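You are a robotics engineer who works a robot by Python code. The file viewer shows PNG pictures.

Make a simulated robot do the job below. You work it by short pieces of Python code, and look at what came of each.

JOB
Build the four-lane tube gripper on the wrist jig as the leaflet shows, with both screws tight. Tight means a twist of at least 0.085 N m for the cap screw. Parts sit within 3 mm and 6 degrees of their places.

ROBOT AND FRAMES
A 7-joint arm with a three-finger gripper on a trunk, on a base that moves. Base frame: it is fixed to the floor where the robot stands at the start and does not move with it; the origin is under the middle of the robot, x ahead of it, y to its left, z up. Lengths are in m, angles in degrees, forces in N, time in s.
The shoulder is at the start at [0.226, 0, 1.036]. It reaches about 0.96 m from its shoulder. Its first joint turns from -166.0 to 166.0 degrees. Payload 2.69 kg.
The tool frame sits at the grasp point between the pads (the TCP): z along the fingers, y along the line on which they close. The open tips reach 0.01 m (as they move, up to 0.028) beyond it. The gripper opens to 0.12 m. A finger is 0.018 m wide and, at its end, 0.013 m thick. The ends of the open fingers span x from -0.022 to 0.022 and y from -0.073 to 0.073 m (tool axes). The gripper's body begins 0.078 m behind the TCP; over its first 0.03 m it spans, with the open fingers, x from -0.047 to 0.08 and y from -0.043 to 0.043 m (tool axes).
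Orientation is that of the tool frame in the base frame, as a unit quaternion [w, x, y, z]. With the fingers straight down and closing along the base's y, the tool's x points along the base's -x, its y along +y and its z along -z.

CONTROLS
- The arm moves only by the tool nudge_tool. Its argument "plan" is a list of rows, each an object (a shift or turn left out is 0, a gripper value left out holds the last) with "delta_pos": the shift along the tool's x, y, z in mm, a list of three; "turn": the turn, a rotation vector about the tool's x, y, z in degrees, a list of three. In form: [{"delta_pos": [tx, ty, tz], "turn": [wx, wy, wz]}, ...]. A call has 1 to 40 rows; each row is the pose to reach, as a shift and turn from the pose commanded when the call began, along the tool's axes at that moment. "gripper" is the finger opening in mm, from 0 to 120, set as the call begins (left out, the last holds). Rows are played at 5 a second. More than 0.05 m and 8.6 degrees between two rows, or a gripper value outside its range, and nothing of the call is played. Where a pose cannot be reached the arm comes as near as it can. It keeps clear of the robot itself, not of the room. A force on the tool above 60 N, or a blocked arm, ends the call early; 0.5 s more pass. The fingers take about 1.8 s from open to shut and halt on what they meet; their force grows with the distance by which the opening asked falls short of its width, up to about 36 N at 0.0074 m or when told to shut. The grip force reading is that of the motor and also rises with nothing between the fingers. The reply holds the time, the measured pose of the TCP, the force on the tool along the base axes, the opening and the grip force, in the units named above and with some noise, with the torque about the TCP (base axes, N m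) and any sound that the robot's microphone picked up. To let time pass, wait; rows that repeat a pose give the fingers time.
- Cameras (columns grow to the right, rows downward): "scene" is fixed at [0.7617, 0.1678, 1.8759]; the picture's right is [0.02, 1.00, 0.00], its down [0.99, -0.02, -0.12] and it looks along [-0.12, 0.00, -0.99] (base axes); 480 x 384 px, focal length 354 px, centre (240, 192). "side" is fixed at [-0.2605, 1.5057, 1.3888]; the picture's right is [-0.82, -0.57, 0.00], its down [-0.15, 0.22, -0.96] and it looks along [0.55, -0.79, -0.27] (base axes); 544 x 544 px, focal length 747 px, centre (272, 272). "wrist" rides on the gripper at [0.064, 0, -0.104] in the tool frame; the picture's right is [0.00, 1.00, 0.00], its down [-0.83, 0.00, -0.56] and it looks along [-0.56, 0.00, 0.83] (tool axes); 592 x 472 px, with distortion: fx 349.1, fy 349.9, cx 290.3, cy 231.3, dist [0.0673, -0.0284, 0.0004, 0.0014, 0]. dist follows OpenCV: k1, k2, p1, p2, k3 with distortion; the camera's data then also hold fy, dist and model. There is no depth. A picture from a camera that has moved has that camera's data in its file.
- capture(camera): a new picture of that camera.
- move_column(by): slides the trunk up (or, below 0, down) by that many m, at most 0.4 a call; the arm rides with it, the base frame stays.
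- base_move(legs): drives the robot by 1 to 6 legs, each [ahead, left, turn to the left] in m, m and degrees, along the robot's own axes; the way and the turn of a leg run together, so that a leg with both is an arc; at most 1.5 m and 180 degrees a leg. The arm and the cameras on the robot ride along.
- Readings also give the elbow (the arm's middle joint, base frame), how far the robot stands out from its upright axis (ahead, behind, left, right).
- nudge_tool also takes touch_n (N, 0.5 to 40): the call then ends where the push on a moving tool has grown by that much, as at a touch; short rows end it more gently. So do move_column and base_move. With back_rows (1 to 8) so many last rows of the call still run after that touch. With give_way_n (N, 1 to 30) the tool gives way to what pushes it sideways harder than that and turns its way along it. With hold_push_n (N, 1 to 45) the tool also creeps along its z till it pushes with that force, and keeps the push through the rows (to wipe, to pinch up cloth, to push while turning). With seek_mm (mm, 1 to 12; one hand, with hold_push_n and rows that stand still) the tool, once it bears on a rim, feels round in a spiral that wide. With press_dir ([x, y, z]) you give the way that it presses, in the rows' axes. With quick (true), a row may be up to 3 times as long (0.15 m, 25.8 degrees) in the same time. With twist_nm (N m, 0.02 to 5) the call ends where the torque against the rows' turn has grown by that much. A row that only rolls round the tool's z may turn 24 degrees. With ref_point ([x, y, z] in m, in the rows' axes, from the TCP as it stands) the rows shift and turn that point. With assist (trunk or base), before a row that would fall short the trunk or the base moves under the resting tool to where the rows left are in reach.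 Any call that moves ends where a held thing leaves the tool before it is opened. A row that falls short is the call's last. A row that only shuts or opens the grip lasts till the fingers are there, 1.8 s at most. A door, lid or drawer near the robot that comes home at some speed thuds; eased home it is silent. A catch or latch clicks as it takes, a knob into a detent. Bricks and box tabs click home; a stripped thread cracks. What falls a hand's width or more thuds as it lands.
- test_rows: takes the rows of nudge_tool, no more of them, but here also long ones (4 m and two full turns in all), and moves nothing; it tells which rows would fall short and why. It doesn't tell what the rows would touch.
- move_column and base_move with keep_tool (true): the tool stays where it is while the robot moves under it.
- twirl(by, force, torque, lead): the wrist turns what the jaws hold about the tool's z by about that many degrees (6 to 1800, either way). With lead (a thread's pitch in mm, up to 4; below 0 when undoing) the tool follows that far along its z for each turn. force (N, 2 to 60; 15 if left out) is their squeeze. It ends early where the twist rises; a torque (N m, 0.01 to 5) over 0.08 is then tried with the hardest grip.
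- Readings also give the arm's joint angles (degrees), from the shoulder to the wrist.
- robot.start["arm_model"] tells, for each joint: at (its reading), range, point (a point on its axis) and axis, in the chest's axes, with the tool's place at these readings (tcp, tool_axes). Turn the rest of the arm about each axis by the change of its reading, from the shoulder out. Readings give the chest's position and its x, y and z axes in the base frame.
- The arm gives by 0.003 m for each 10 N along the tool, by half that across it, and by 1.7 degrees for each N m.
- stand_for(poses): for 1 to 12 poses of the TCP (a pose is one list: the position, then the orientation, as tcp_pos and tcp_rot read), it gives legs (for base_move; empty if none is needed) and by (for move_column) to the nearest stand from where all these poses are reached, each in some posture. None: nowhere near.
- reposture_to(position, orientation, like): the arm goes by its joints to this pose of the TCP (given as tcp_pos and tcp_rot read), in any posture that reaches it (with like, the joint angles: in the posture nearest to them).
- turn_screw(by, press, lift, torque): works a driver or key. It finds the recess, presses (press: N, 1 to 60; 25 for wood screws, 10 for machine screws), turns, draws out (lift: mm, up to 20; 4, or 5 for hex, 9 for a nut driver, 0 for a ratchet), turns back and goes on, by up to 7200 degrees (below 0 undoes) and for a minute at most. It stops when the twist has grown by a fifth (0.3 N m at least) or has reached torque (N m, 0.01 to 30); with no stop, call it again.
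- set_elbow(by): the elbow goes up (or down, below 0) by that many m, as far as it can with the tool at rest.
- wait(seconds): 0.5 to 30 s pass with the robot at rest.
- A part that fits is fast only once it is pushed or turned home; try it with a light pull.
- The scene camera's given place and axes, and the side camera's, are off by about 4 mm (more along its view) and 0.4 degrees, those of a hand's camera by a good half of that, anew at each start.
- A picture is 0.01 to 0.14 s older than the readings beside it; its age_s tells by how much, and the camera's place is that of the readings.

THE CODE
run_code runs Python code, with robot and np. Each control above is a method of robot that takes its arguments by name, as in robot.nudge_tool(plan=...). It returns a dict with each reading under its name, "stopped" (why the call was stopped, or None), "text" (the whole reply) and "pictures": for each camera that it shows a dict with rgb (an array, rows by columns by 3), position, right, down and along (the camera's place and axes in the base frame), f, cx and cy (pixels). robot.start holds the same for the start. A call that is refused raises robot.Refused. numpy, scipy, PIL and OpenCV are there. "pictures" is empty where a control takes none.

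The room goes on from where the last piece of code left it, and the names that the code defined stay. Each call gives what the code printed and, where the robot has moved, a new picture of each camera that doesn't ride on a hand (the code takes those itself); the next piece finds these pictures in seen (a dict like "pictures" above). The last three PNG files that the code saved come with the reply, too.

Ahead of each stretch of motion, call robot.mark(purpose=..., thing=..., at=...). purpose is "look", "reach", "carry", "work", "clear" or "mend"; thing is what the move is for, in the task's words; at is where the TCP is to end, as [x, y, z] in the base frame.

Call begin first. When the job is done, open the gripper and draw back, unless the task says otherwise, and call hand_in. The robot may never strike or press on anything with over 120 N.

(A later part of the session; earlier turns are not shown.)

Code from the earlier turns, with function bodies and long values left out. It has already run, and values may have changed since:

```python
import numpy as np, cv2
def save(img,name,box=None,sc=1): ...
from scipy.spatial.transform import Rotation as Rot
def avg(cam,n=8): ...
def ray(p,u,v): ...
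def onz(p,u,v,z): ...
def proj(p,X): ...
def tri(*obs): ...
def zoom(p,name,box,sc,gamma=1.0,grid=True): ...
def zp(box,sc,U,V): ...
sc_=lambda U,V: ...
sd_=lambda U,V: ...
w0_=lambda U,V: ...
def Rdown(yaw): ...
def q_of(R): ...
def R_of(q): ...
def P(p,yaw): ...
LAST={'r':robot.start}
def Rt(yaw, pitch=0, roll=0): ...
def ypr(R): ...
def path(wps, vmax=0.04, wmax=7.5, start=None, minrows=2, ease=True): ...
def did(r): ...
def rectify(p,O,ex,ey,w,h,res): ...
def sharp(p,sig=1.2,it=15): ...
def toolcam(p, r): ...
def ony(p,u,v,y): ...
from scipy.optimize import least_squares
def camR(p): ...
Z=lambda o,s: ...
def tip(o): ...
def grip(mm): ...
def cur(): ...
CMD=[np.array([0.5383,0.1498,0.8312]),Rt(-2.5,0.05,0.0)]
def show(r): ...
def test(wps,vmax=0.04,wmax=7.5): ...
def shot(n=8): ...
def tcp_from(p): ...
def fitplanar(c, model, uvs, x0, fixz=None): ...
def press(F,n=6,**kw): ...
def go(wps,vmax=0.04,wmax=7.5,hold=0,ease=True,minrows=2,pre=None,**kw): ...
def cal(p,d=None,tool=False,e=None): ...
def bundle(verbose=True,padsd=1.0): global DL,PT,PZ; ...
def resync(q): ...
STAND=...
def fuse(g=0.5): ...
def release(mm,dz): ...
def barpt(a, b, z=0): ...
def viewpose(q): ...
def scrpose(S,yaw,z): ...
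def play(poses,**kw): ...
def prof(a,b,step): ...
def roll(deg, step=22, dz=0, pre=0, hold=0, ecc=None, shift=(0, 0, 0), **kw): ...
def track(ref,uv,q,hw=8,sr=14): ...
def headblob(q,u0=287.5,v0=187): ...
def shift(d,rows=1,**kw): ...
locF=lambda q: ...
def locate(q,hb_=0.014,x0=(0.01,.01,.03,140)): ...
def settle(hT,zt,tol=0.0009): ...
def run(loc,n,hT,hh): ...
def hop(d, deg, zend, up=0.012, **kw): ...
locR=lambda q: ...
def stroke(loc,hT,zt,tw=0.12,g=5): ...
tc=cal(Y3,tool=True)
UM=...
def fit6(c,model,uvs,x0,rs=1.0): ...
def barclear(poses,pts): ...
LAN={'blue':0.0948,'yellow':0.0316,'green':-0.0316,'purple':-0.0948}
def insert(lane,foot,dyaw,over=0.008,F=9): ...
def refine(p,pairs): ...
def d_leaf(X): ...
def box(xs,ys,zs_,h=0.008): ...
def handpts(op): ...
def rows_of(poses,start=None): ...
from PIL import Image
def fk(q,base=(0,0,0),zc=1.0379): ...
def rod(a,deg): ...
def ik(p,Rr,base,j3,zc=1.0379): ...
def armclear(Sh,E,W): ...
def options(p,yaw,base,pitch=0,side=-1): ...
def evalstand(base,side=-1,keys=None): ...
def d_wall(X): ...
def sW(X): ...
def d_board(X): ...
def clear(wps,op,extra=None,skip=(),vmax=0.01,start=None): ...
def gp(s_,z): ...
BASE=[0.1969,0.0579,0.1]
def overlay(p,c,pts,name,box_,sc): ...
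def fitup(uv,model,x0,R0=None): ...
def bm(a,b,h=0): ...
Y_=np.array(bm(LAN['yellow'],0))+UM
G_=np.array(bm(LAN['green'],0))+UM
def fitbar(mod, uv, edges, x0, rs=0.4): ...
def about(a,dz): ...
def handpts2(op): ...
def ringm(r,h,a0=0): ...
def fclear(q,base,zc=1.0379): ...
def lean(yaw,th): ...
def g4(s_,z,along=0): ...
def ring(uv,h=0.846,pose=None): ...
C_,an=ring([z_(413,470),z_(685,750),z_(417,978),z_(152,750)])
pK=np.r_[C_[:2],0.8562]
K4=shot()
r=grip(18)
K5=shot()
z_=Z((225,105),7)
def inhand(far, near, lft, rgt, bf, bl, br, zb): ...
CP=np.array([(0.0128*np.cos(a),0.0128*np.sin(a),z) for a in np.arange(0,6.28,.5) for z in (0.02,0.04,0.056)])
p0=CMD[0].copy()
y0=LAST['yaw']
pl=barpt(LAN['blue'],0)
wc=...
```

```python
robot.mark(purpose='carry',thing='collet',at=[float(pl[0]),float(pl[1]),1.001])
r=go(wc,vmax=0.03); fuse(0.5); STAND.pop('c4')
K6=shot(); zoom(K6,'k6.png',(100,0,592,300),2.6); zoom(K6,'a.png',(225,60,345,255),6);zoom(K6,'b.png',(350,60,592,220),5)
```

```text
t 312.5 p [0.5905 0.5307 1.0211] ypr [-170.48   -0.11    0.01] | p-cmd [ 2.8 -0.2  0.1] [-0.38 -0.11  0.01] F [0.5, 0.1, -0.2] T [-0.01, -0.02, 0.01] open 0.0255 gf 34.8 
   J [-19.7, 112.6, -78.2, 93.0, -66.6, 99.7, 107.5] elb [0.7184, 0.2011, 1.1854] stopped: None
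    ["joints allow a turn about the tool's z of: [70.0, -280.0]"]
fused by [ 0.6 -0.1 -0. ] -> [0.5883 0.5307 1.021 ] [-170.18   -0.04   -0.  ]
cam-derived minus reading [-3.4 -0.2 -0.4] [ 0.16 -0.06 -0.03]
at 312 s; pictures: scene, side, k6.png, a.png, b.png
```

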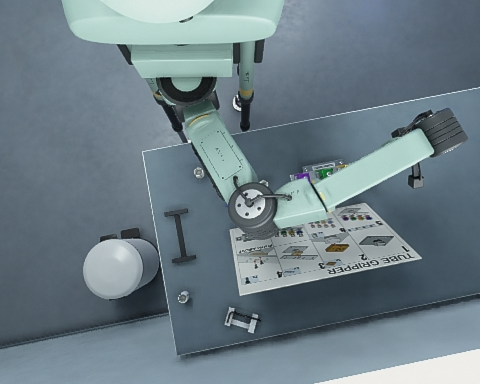

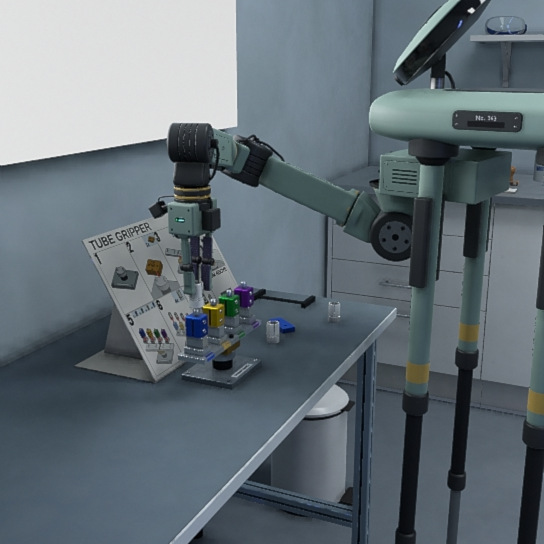

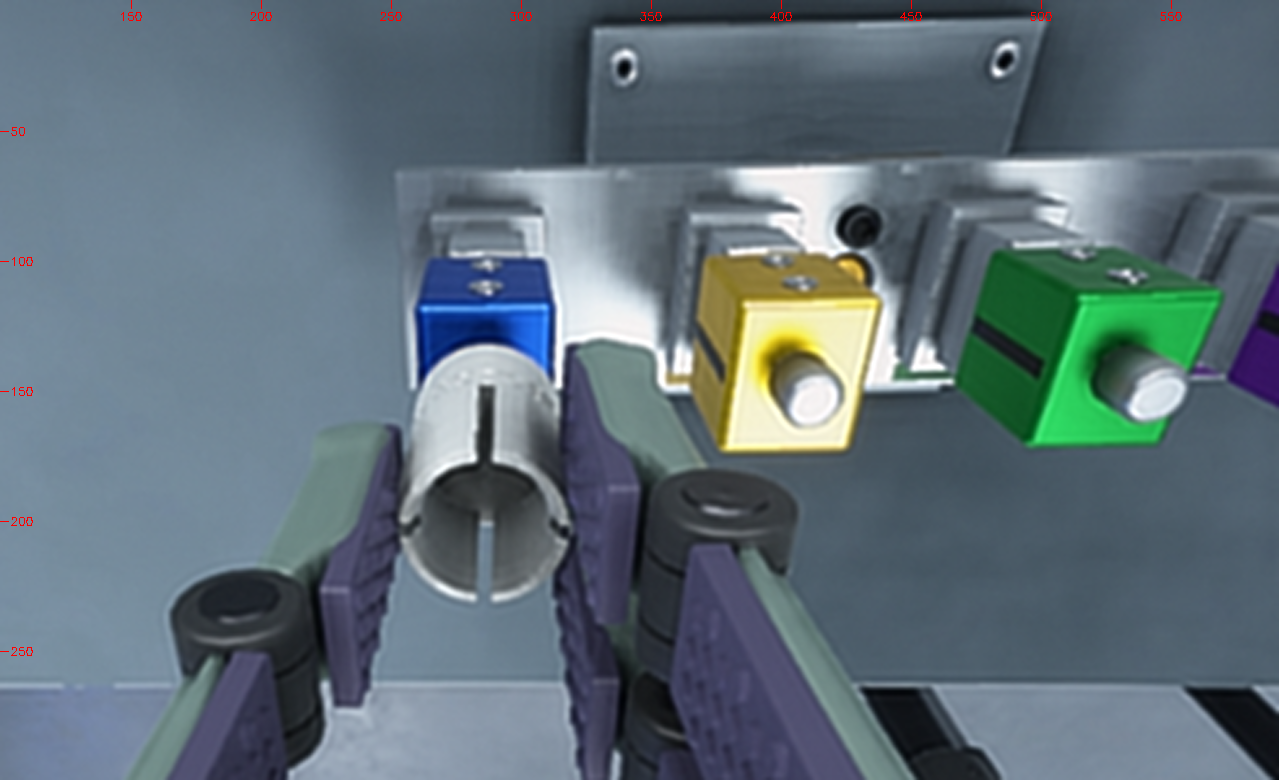

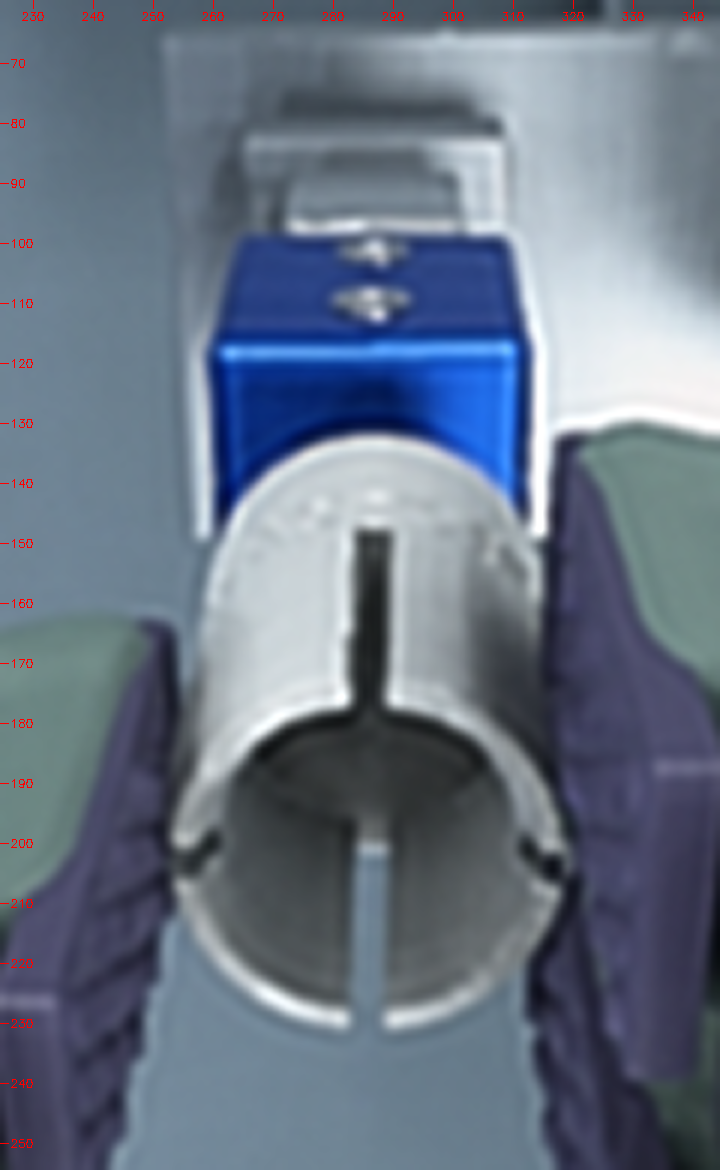

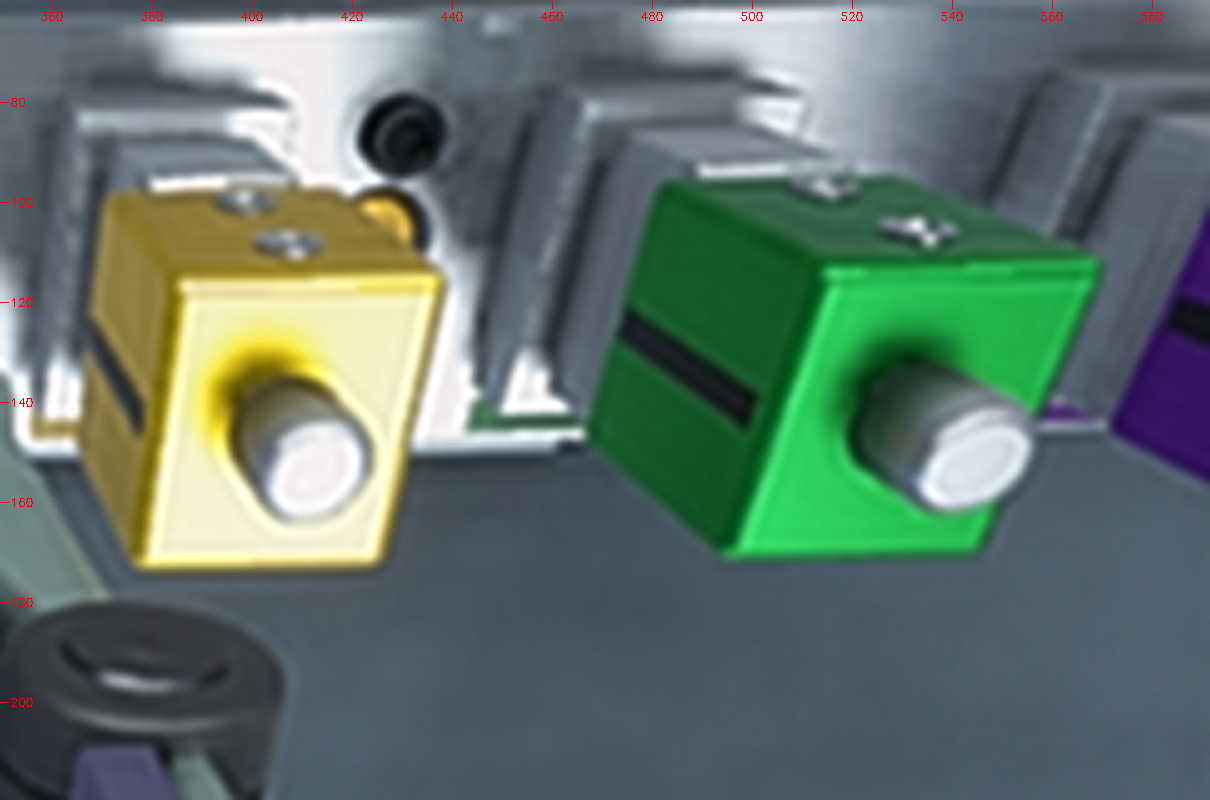

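```python
za_=Z((225,60),6);zb_=Z((350,60),5)
B_=np.array(bm(LAN['blue'],0))+UM;P_=np.array(bm(LAN['purple'],0))+UM
mod=[bm(.118,-.028),B_[0],B_[1],B_[2],B_[3],Y_[2],Y_[3],Y_[4],Y_[5],Y_[6],G_[2],G_[3],G_[4],G_[5],G_[6]]
uv=[za_(163,37),za_(243,141),za_(506,140),za_(211,347),za_(532,344),zb_(172,282),zb_(445,276),zb_(384,570),zb_(134,571),zb_(314,468),zb_(817,270),zb_(1104,258),zb_(979,553),zb_(720,560),zb_(974,460)]
xb,rms=fitbar(mod,uv,[],[0,0.095,0.147,0,0,0]);print(xb[:3]*1000,xb[3:],rms)
Rx=Rot.from_rotvec(xb[3:],degrees=True);sp=xb[:3]+Rx.apply(B_[6]);print('spigot top',sp*1000)
print('world bar',CMD[0]+CMD[1]@xb[:3],ypr(CMD[1]@Rx.as_matrix()))
inhand(za_(368,1019),za_(369,684),za_(186,864),za_(555,868),za_(375,433),None,None,0.0555)
for z in (0.075,0.076):print('blue top front corners',(onz(tc,*uv[3],z)*1000).round(1),(onz(tc,*uv[4],z)*1000).round(1))
```

```text
[-0.1, 0.5, 0.1, 0.4, 0.1, 0.0, 0.0, 0.1, -0.7, 0.1, 0.8, -0.2, 0.4, -0.2, -0.9, -0.8, 0.1, -0.2, -0.1, 0.8, 1.3, -0.9, 0.4, 0.2, -0.7, 0.7, -0.1, 0.1, -0.8, -0.2]
[ -0.3261  95.1283 147.5235] [-0.023   0.1796 -0.9987] 0.5224364214046738
spigot top [-2.2395  0.3115 64.3646]
world bar [0.6043 0.437  0.8734] [-169.1765   -0.215     0.0242]
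rim z 0.0085 centre [1.35 0.83] r [11.9 11.4 11.5 11.3]
rim z 0.01 centre [0.51 0.81] r [12.1 11.6 11.6 11.5]
rim z 0.0115 centre [-0.33  0.8 ] r [12.2 11.7 11.8 11.6]
base front [12.77  0.71 55.5 ]
blue top front corners [ 13.6 -13.3  75. ] [14.  13.7 75. ]
blue top front corners [ 13.3 -13.4  76. ] [13.8 13.8 76. ]
at 312 s; pictures: none, as the robot has not moved
```

```python
robot.mark(purpose='work',thing='collet',at=[0.5861,0.5307,1.001])
r=insert(np.array([-0.0022,0.0003,0.0760]),np.array([0.0001,0.0007,0.0555]),-0.6,over=0.005)
K7=shot(); zoom(K7,'k7.png',(100,0,592,300),2.6)
d=avg('side',8); zoom(d,'sd.png',(165,260,275,390),8)
```

```text
went down 6.0 of 20.5
t 314.2 p [0.5866 0.5318 1.015 ] ypr [-169.67   -0.25   -0.21] | p-cmd [0.7 1.1 0. ] [-0.1  -0.21 -0.21] F [1.4, -0.6, 1.6] T [-0.02, -0.02, -0.02] open 0.0255 gf 35.1 
   J [-19.7, 112.2, -78.6, 93.8, -67.1, 98.9, 107.2] elb [0.7181, 0.2009, 1.1806] stopped: stopped in row 6: the force on the tool changed by as much as was asked; the commanded pose now lies on the row's line, as far along as the tool got
    ["joints allow a turn about the tool's z of: [70.0, -280.0]", "stopped in row 6: the force on the tool changed by as much as was asked; the commanded pose now lies on the row's line, as far along as the tool got"]
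cam-derived minus reading [-0.5 -0.9  1.1] [ 0.16  0.   -0.09]
at 314 s; pictures: scene, side, k7.png, sd.png
```

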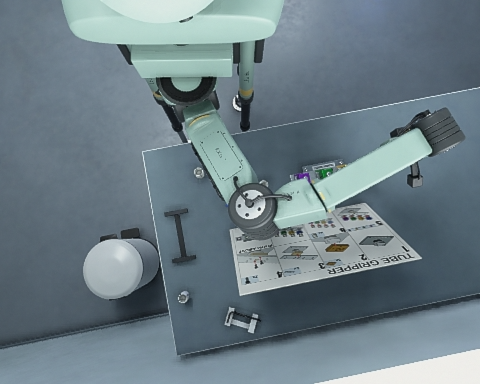

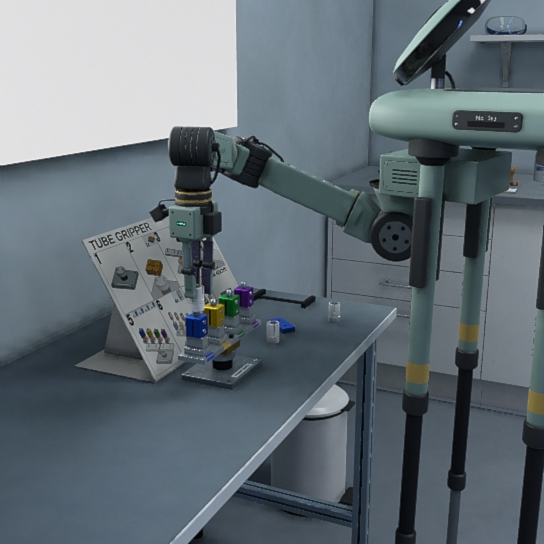

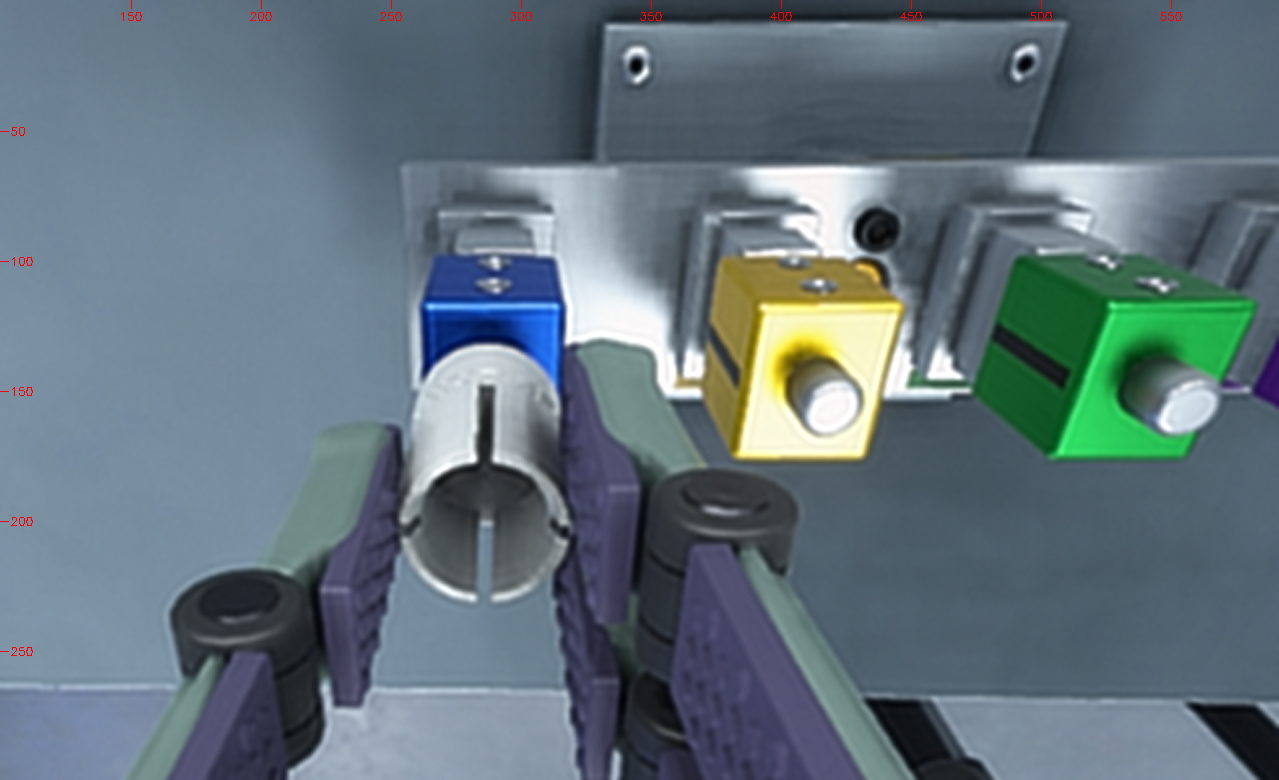

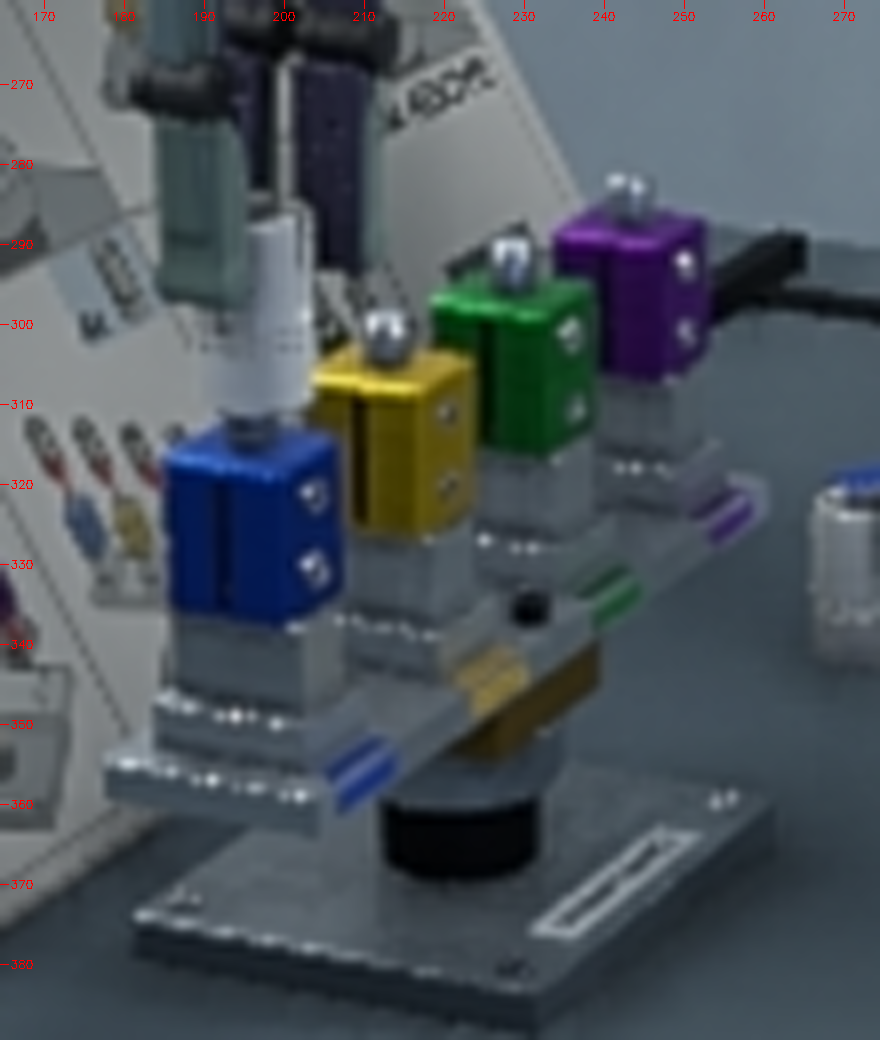

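```python
zoom(K7,'a.png',(225,60,345,255),6);zoom(K7,'b.png',(350,60,592,220),5)
zoom(d,'sd.png',(180,290,215,325),28)
```

```text
at 314 s; pictures: a.png, b.png, sd.png
```

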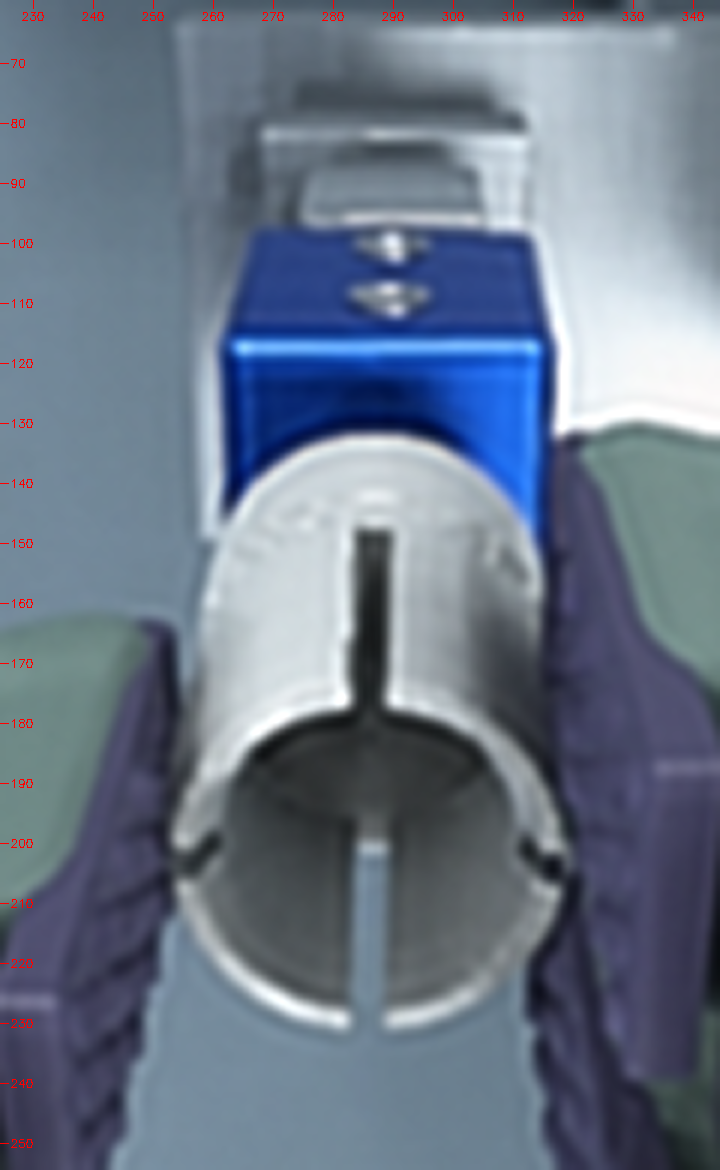

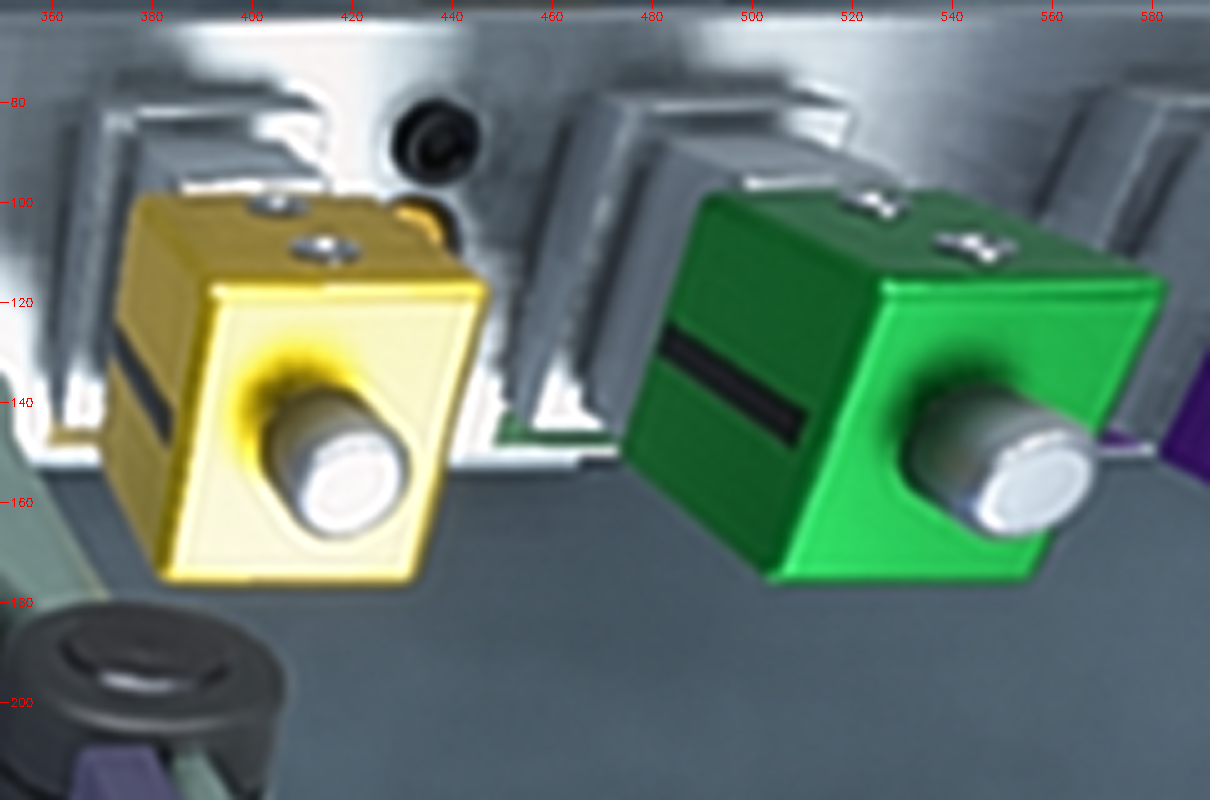

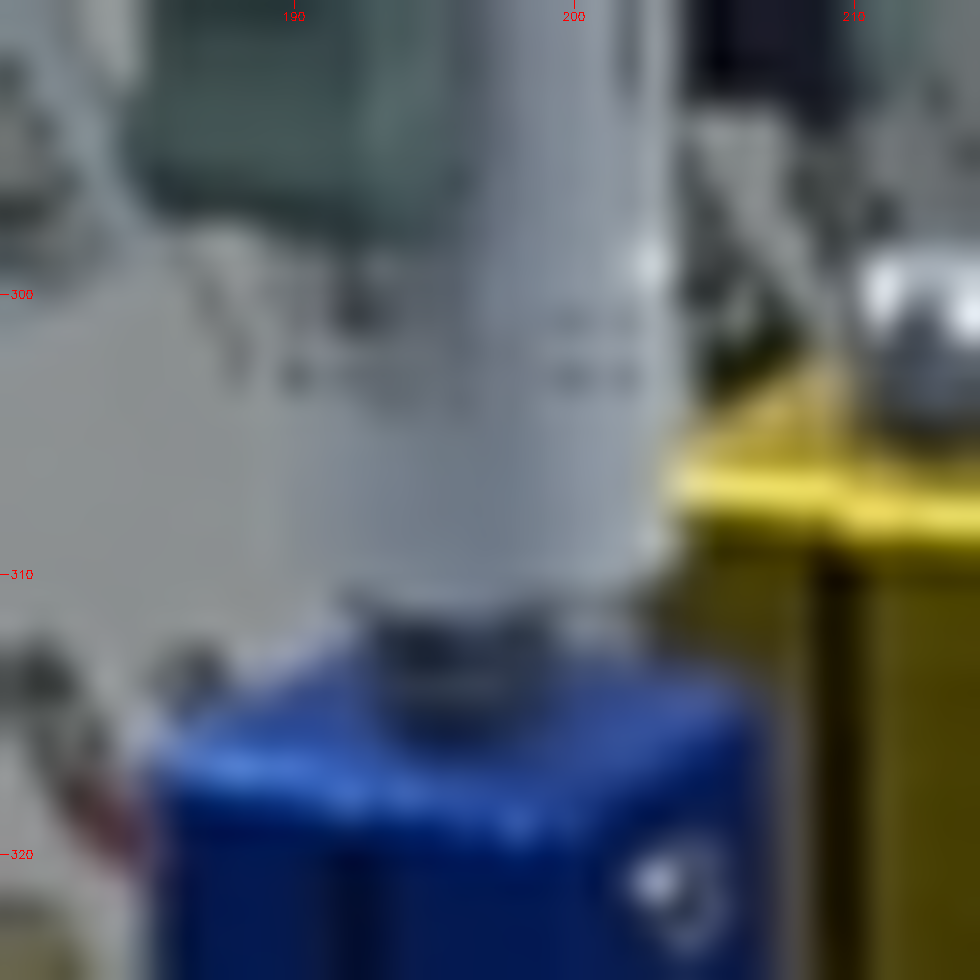

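```python
uv=[za_(176,27),za_(259,132),za_(529,137),za_(224,340),za_(555,343),zb_(206,286),zb_(490,284),zb_(416,582),zb_(156,582),zb_(348,485),zb_(877,283),zb_(1169,281),zb_(1030,579),zb_(763,580),zb_(1033,484)]
xb,rms=fitbar(mod,uv,[],[0,0.095,0.147,0,0,0]);print(xb[:3]*1000,xb[3:],rms)
Rx=Rot.from_rotvec(xb[3:],degrees=True);sp=xb[:3]+Rx.apply(B_[6]);print('spigot top',sp*1000)
for z in (0.068,0.070):print('blue top front corners',(onz(tc,*uv[3],z)*1000).round(1),(onz(tc,*uv[4],z)*1000).round(1))
# jig screws as a fixed reference, before and after
zf=Z((100,0),2.6)
for nm,a_,b_,zt in (('K6',zf(624,66),zf(1005,58),0.209),('K7',zf(637,64),zf(1025,62),0.204)):
    A_=onz(tc,*a_,zt);B2_=onz(tc,*b_,zt);e_=B2_-A_;print(nm,(A_*1000).round(1),(B2_*1000).round(1),np.degrees(np.arctan2(-e_[0],e_[1])).round(2),np.linalg.norm(e_))
print(K6['camtcp'][0],K7['camtcp'][0],K6['tcp'],K7['tcp'],ypr(K6['camtcp'][1]),ypr(K7['camtcp'][1]))
```

```text
[0.1, -0.0, -0.0, 0.3, 0.0, -0.3, 0.1, 0.2, -0.5, -0.0, 0.7, -0.1, -0.0, -0.1, -0.8, 0.3, 0.6, 0.3, 0.2, 0.0, 0.5, -0.6, 0.4, -0.7, -0.6, 0.8, 0.0, 0.6, -0.8, -0.3]
[  0.1559  96.9191 140.9259] [-0.3341  0.0184 -0.1909] 0.42780142273277716
spigot top [-0.1874  1.6362 58.2802]
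blue top front corners [ 16.1 -11.6  68. ] [16.1 15.1 68. ]
blue top front corners [ 15.6 -11.8  70. ] [15.5 15.3 70. ]
K6 [ 44.7  39.3 209. ] [ 46.  149.2 209. ] -0.66 0.10990053908347974
K7 [ 45.5  42.4 204. ] [ 45.3 152.8 204. ] 0.13 0.1103904433783558
[0.5871 0.5305 1.0207] [0.5861 0.5309 1.0161] [0.5905 0.5307 1.0211] [0.5866 0.5318 1.015 ] [-170.32     -0.1703   -0.0179] [-169.5142   -0.2454   -0.2973]
at 314 s; pictures: none, as the robot has not moved
```

```python
robot.mark(purpose='mend',thing='collet',at=[0.586,0.530,1.001])
fuse(0.5)
REFp=K7;REFuv_=uv;REFmod_=mod
def refit(q,ref,uvs,mod,x0,sr=10,hw=5):
    t=[track(ref,u,q,hw=hw,sr=sr) for u in uvs];keep=[i for i,a in enumerate(t) if a[1]>0.8]
    x,rms=fit6(tc,[mod[i] for i in keep],[t[i][0] for i in keep],x0,rs=0.4);print('kept',len(keep),'rms',round(rms,2),x[3:].round(2));return x
r=shift([-0.00025,0.0009,0],rows=2)
K8=shot();x=refit(K8,K7,uv,mod,xb);sp=x[:3]+Rot.from_rotvec(x[3:],degrees=True).apply(B_[6]);print('spigot top',sp*1000)
zoom(K8,'a.png',(225,60,345,255),6)
```

```text
fused by [0.2 0.3 0.3] -> [0.5861 0.5311 1.0153] [-169.58   -0.09   -0.06]
t 314.8 p [0.5866 0.5308 1.015 ] ypr [-169.67   -0.16   -0.45] | p-cmd [ 0.5  0.7 -0.3] [-0.09 -0.07 -0.38] F [0.1, 0.5, 1.2] T [0.01, -0.01, -0.01] open 0.0255 gf 34.8 
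   J [-19.4, 112.2, -78.4, 94.2, -67.0, 98.8, 107.3] elb [0.7238, 0.2031, 1.1805] stopped: None
    ["joints allow a turn about the tool's z of: [70.0, -280.0]"]
cam-derived minus reading [-1.1 -0.8  0.2] [ 0.18 -0.18 -0.03]
kept 15 rms 0.46 [-0.33  0.02 -0.15]
spigot top [ 0.3018  0.7273 58.3519]
at 315 s; pictures: scene, side, a.png
```

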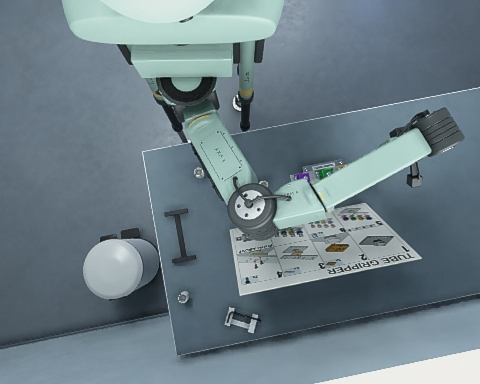

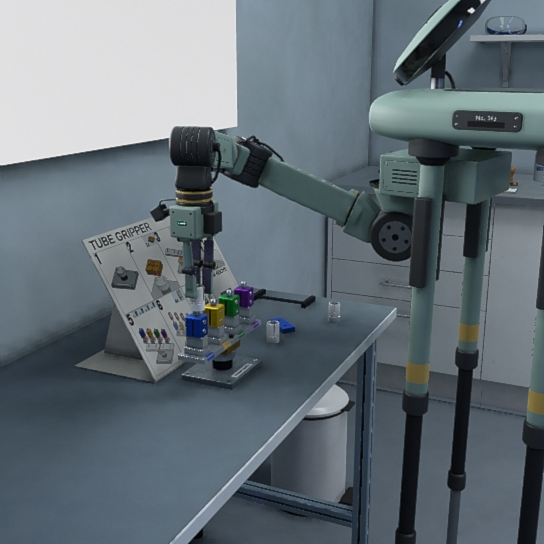

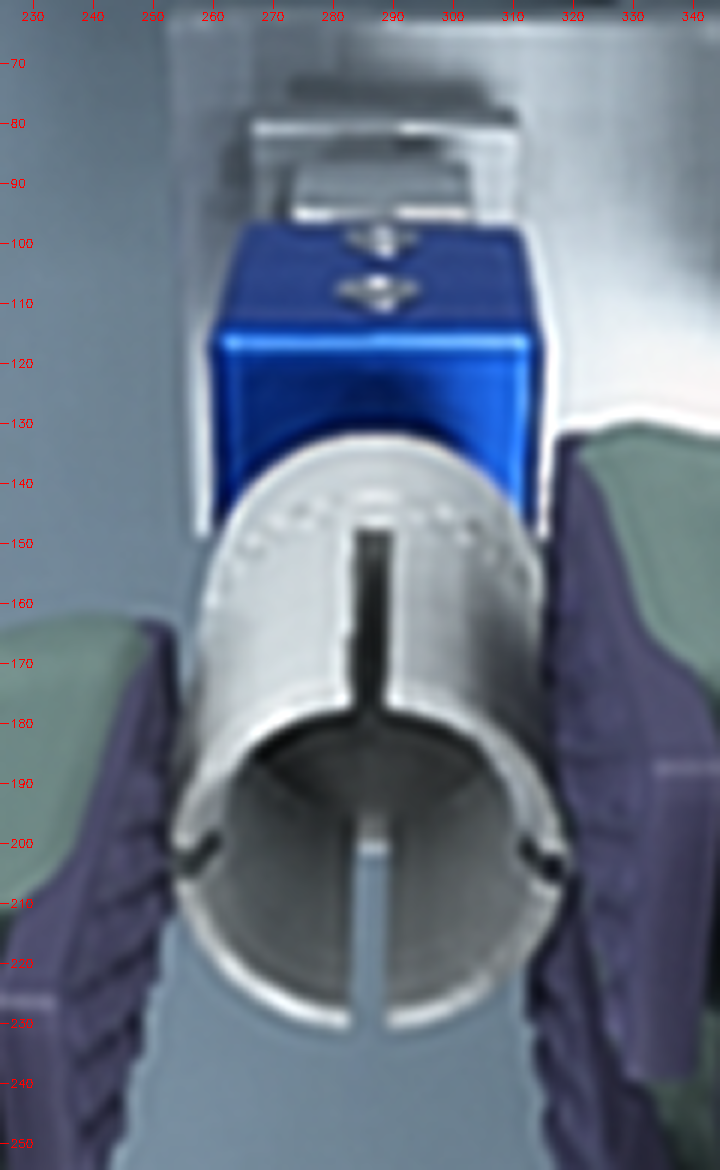

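```python
robot.mark(purpose='work',thing='collet',at=[0.586,0.530,1.001])
def down(depth,F=10,step=0.0025,d=(0,0)):
    p0,R0=CMD;n=int(np.ceil(depth/step));p=p0+R0@np.array([d[0],d[1],0])
    poses=[(p+R0@np.array([0,0,z]),R0) for z in np.linspace(depth/n,depth,n)]
    r=robot.nudge_tool(plan=rows_of(poses,(p0,R0)),touch_n=F);LAST['r']=r;z=cur()[0][2]
    CMD[:]=[np.r_[p[:2],z] if r['stopped'] else poses[-1][0],R0]
    print('went down',round((p0[2]-z)*1000,1),'rows',n);return did(r)
r=down(0.0195)
K9=shot(); zoom(K9,'k9.png',(100,0,592,300),2.6)
d=avg('side',8); zoom(d,'sd.png',(165,260,275,390),8)
```

```text
went down 0.5 rows 8
t 316.1 p [0.5872 0.5308 1.0148] ypr [-169.44    0.05   -0.69] | p-cmd [1.1 0.7 0. ] [ 0.13  0.14 -0.63] F [-0.5, 0.2, 3.1] T [0.01, -0.01, 0.0] open 0.0255 gf 35.2 
   J [-19.4, 112.1, -78.4, 94.0, -67.0, 98.6, 107.0] elb [0.7227, 0.2009, 1.179] stopped: stopped in row 4: the force on the tool changed by as much as was asked; the commanded pose now lies on the row's line, as far along as the tool got
    ["joints allow a turn about the tool's z of: [70.0, -280.0]", "stopped in row 4: the force on the tool changed by as much as was asked; the commanded pose now lies on the row's line, as far along as the tool got"]
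cam-derived minus reading [-1.9  0.1 -0.3] [ 0.01 -0.02  0.19]
at 316 s; pictures: scene, side, k9.png, sd.png
```

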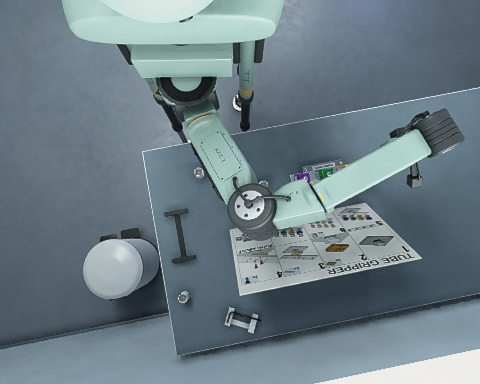

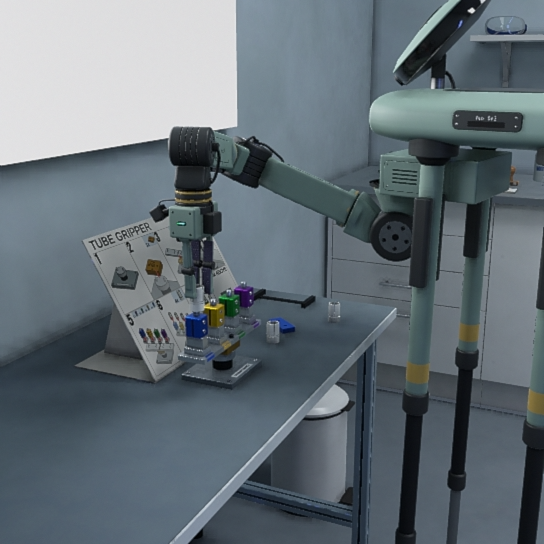

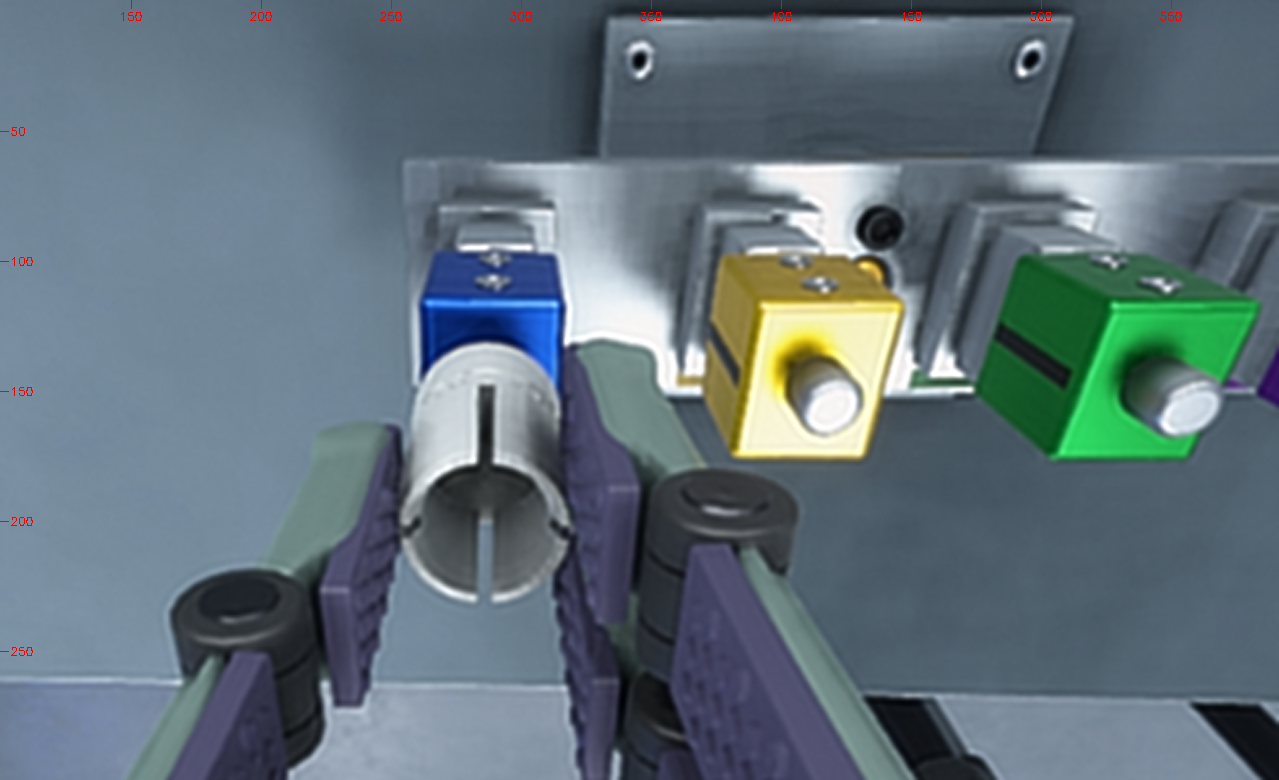

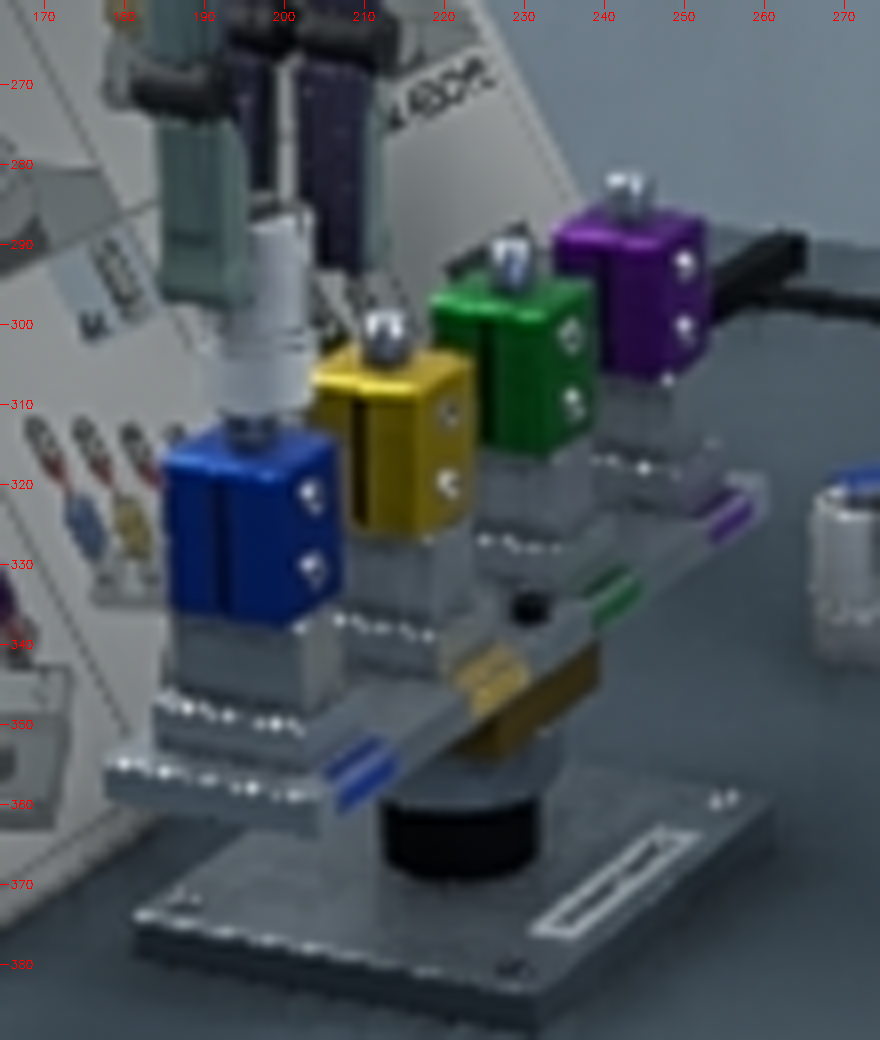

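```python
from scipy.ndimage import map_coordinates
def gray(p): return np.asarray(p['rgb'],float).mean(2)
def edgepts(p,pts,nrm,sign,w=3.0,img=None):
    g=gray(p) if img is None else img;t=np.arange(-w,w+.01,0.1);out=[]
    for q,n in zip(pts,nrm):
        v=map_coordinates(g,[q[1]+t*n[1],q[0]+t*n[0]],order=3);dv=np.gradient(v)*sign;i=np.argmax(dv);out.append(q+t[i]*n)
    return np.array(out)
def circ(x,y,z,R,angs):
    a=np.radians(angs);X=np.c_[x+R*np.cos(a),y+R*np.sin(a),np.full(len(a),z)];u=proj(tc,X);u2=proj(tc,X+1e-4*np.c_[-np.sin(a),np.cos(a),0*a]);T=u2-u;T/=np.linalg.norm(T,axis=1)[:,None];return u,np.c_[T[:,1],-T[:,0]]*np.sign(((u-proj(tc,[x,y,z]))*np.c_[T[:,1],-T[:,0]]).sum(1))[:,None]
def fitcirc(E,z,x0=(0,0,0.0128)):
    X=np.array([onz(tc,*e,z) for e in E]);s=least_squares(lambda p:np.linalg.norm(X[:,:2]-p[:2],axis=1)-p[2],x0,x_scale=.001);return (s.x*1000).round(2),round(float(s.fun.std()*1000),2)
for nm,p,y_ in (('K4',K4,-0.0003),('K5',K5,0.0007),('K6',K6,0.0007),('K9',K9,0.0007)):
    u,n=circ(0.0,y_,0.0555,0.0128,np.arange(-66,67,6.) if nm in('K4','K5') else np.arange(-48,49,6.));E=edgepts(p,u,n,-1)
    an=np.r_[np.arange(105,170,6.),np.arange(192,256,6.)] if nm=='K4' else np.r_[np.arange(125,170,5.),np.arange(192,236,5.)]
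    u,n=circ(0.0003,y_,0.010,0.0127,an);E2=edgepts(p,u,n,-1)
    print(nm,'base',[(z,fitcirc(E,z)) for z in (0.0555,0.058)]);print('   rim',[(z,fitcirc(E2,z)) for z in (0.010,0.0125)])
    if nm=='K4':
        a=zoom(p,'a.png',(235,120,335,245),8)
        for q in np.vstack([E,E2]): cv2.circle(a,(int((q[0]-235+.5)*8),int((q[1]-120+.5)*8)),2,(255,0,0),-1)
        Image.fromarray(a).save('a.png')
x=refit(K9,K7,uv,mod,xb);sp=x[:3]+Rot.from_rotvec(x[3:],degrees=True).apply(B_[6]);print('spigot top now',sp*1000)
zoom(K9,'b.png',(225,60,345,255),6)
```

```text
K4 base [(0.0555, (array([-0.85, -0.21, 13.3 ]), 0.04)), (0.058, (array([-1.87, -0.25, 13.51]), 0.05))]
   rim [(0.01, (array([ 0.31, -0.25, 12.25]), 0.03)), (0.0125, (array([-1.09, -0.3 , 12.52]), 0.03))]
K5 base [(0.0555, (array([-0.92,  0.95, 13.43]), 0.03)), (0.058, (array([-1.94,  0.93, 13.64]), 0.03))]
   rim [(0.01, (array([ 0.4 ,  0.83, 12.26]), 0.41)), (0.0125, (array([-0.99,  0.8 , 12.53]), 0.42))]
K6 base [(0.0555, (array([-2.47,  1.12, 14.98]), 0.22)), (0.058, (array([-3.51,  1.11, 15.21]), 0.23))]
   rim [(0.01, (array([ 1.04,  0.93, 12.85]), 0.27)), (0.0125, (array([-0.34,  0.9 , 13.13]), 0.27))]
K9 base [(0.0555, (array([-0.77,  0.7 , 13.66]), 0.03)), (0.058, (array([-1.79,  0.67, 13.87]), 0.03))]
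   rim [(0.01, (array([ 1.56,  1.18, 13.46]), 0.38)), (0.0125, (array([ 0.19,  1.16, 13.76]), 0.39))]
kept 15 rms 0.55 [-0.73  0.35 -0.04]
spigot top now [ 0.3653  1.3647 58.1377]
at 316 s; pictures: a.png, b.png
```

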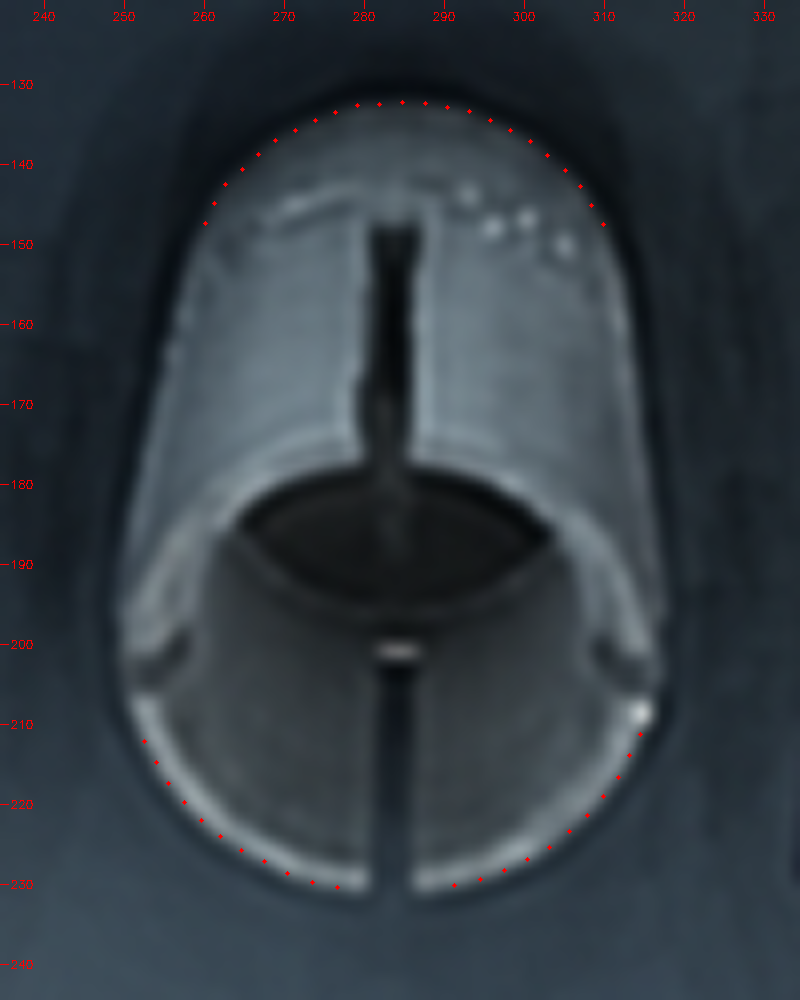

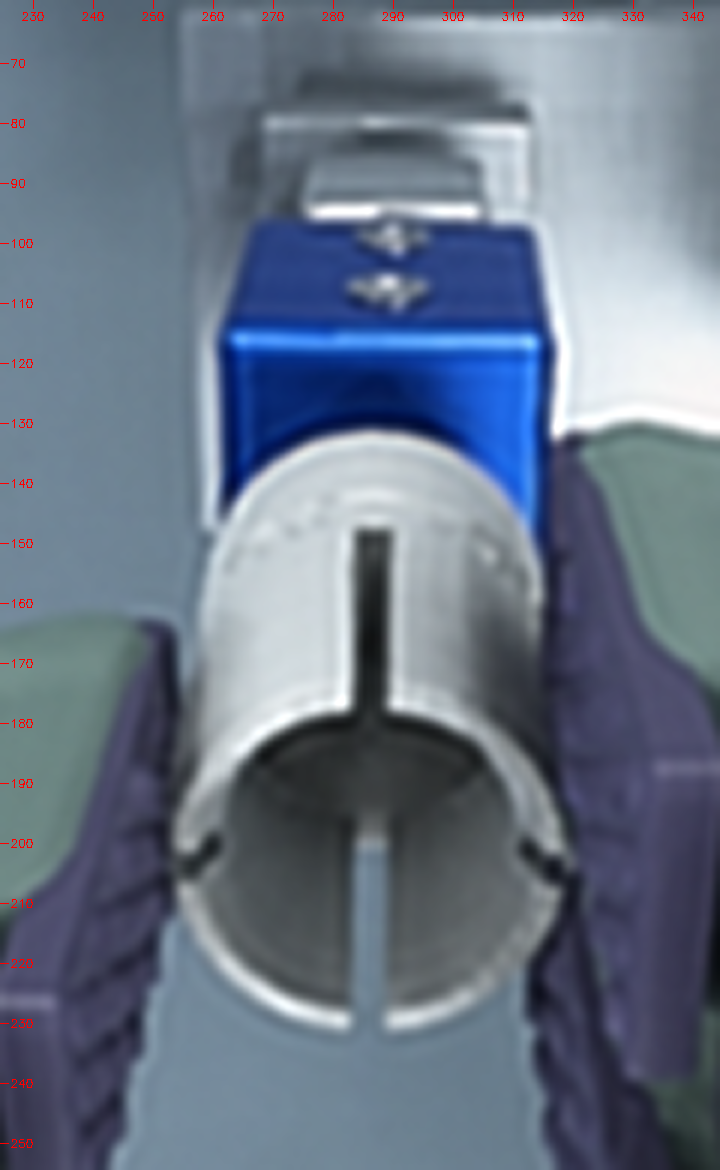

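```python
robot.mark(purpose='mend',thing='collet',at=[0.5875,0.530,1.001])
r=robot.nudge_tool(plan=[{'delta_pos':[0.3,0,-2.5]},{'delta_pos':[1.6,0.3,-3.0]},{'delta_pos':[1.6,0.3,-3.0]}]);CMD[0]=CMD[0]+CMD[1]@np.array([.0016,.0003,-.003]);did(r)
def basec(p,y_=0.0007,x_=-0.001,z=0.0572,R=0.0135,span=48):
    u,n=circ(x_,y_,z,R,np.arange(-span,span+1,6.));E=edgepts(p,u,n,-1,w=2.5)
    X=np.array([onz(tc,*e,z) for e in E]);s=least_squares(lambda q:np.linalg.norm(X[:,:2]-q,axis=1)-R,[x_,y_],x_scale=.001,loss='soft_l1',f_scale=0.0001)
    print('collet foot',(s.x*1000).round(2),'scatter',round(float(np.median(np.abs(s.fun))*1000),2));return s.x
for p in (K5,K6,K9): basec(p)
K10=shot();x=refit(K10,K7,uv,mod,xb);sp=x[:3]+Rot.from_rotvec(x[3:],degrees=True).apply(B_[6]);print('spigot top',sp*1000);ft=basec(K10)
zoom(K10,'a.png',(225,60,345,255),6)
```

```text
t 316.8 p [0.5882 0.5301 1.017 ] ypr [-169.56    0.22   -0.13] | p-cmd [ 0.5 -0.  -0.8] [ 0.02  0.31 -0.07] F [-0.1, 0.1, 0.6] T [0.01, 0.05, 0.05] open 0.0255 gf 35.5 
   J [-19.5, 112.3, -78.4, 93.5, -66.6, 99.2, 106.7] elb [0.7192, 0.2007, 1.1791] stopped: None
    ["joints allow a turn about the tool's z of: [70.0, -280.0]"]
collet foot [-1.52  0.94] scatter 0.03
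collet foot [-1.42  0.82] scatter 0.02
collet foot [-1.12  0.68] scatter 0.03
cam-derived minus reading [-1.6 -0.3  0.3] [ 0.19 -0.15  0.06]
kept 15 rms 0.52 [-0.07  0.39 -0.02]
spigot top [-0.5629  0.1139 60.4042]
collet foot [-1.13  0.69] scatter 0.02
at 317 s; pictures: scene, side, a.png
```

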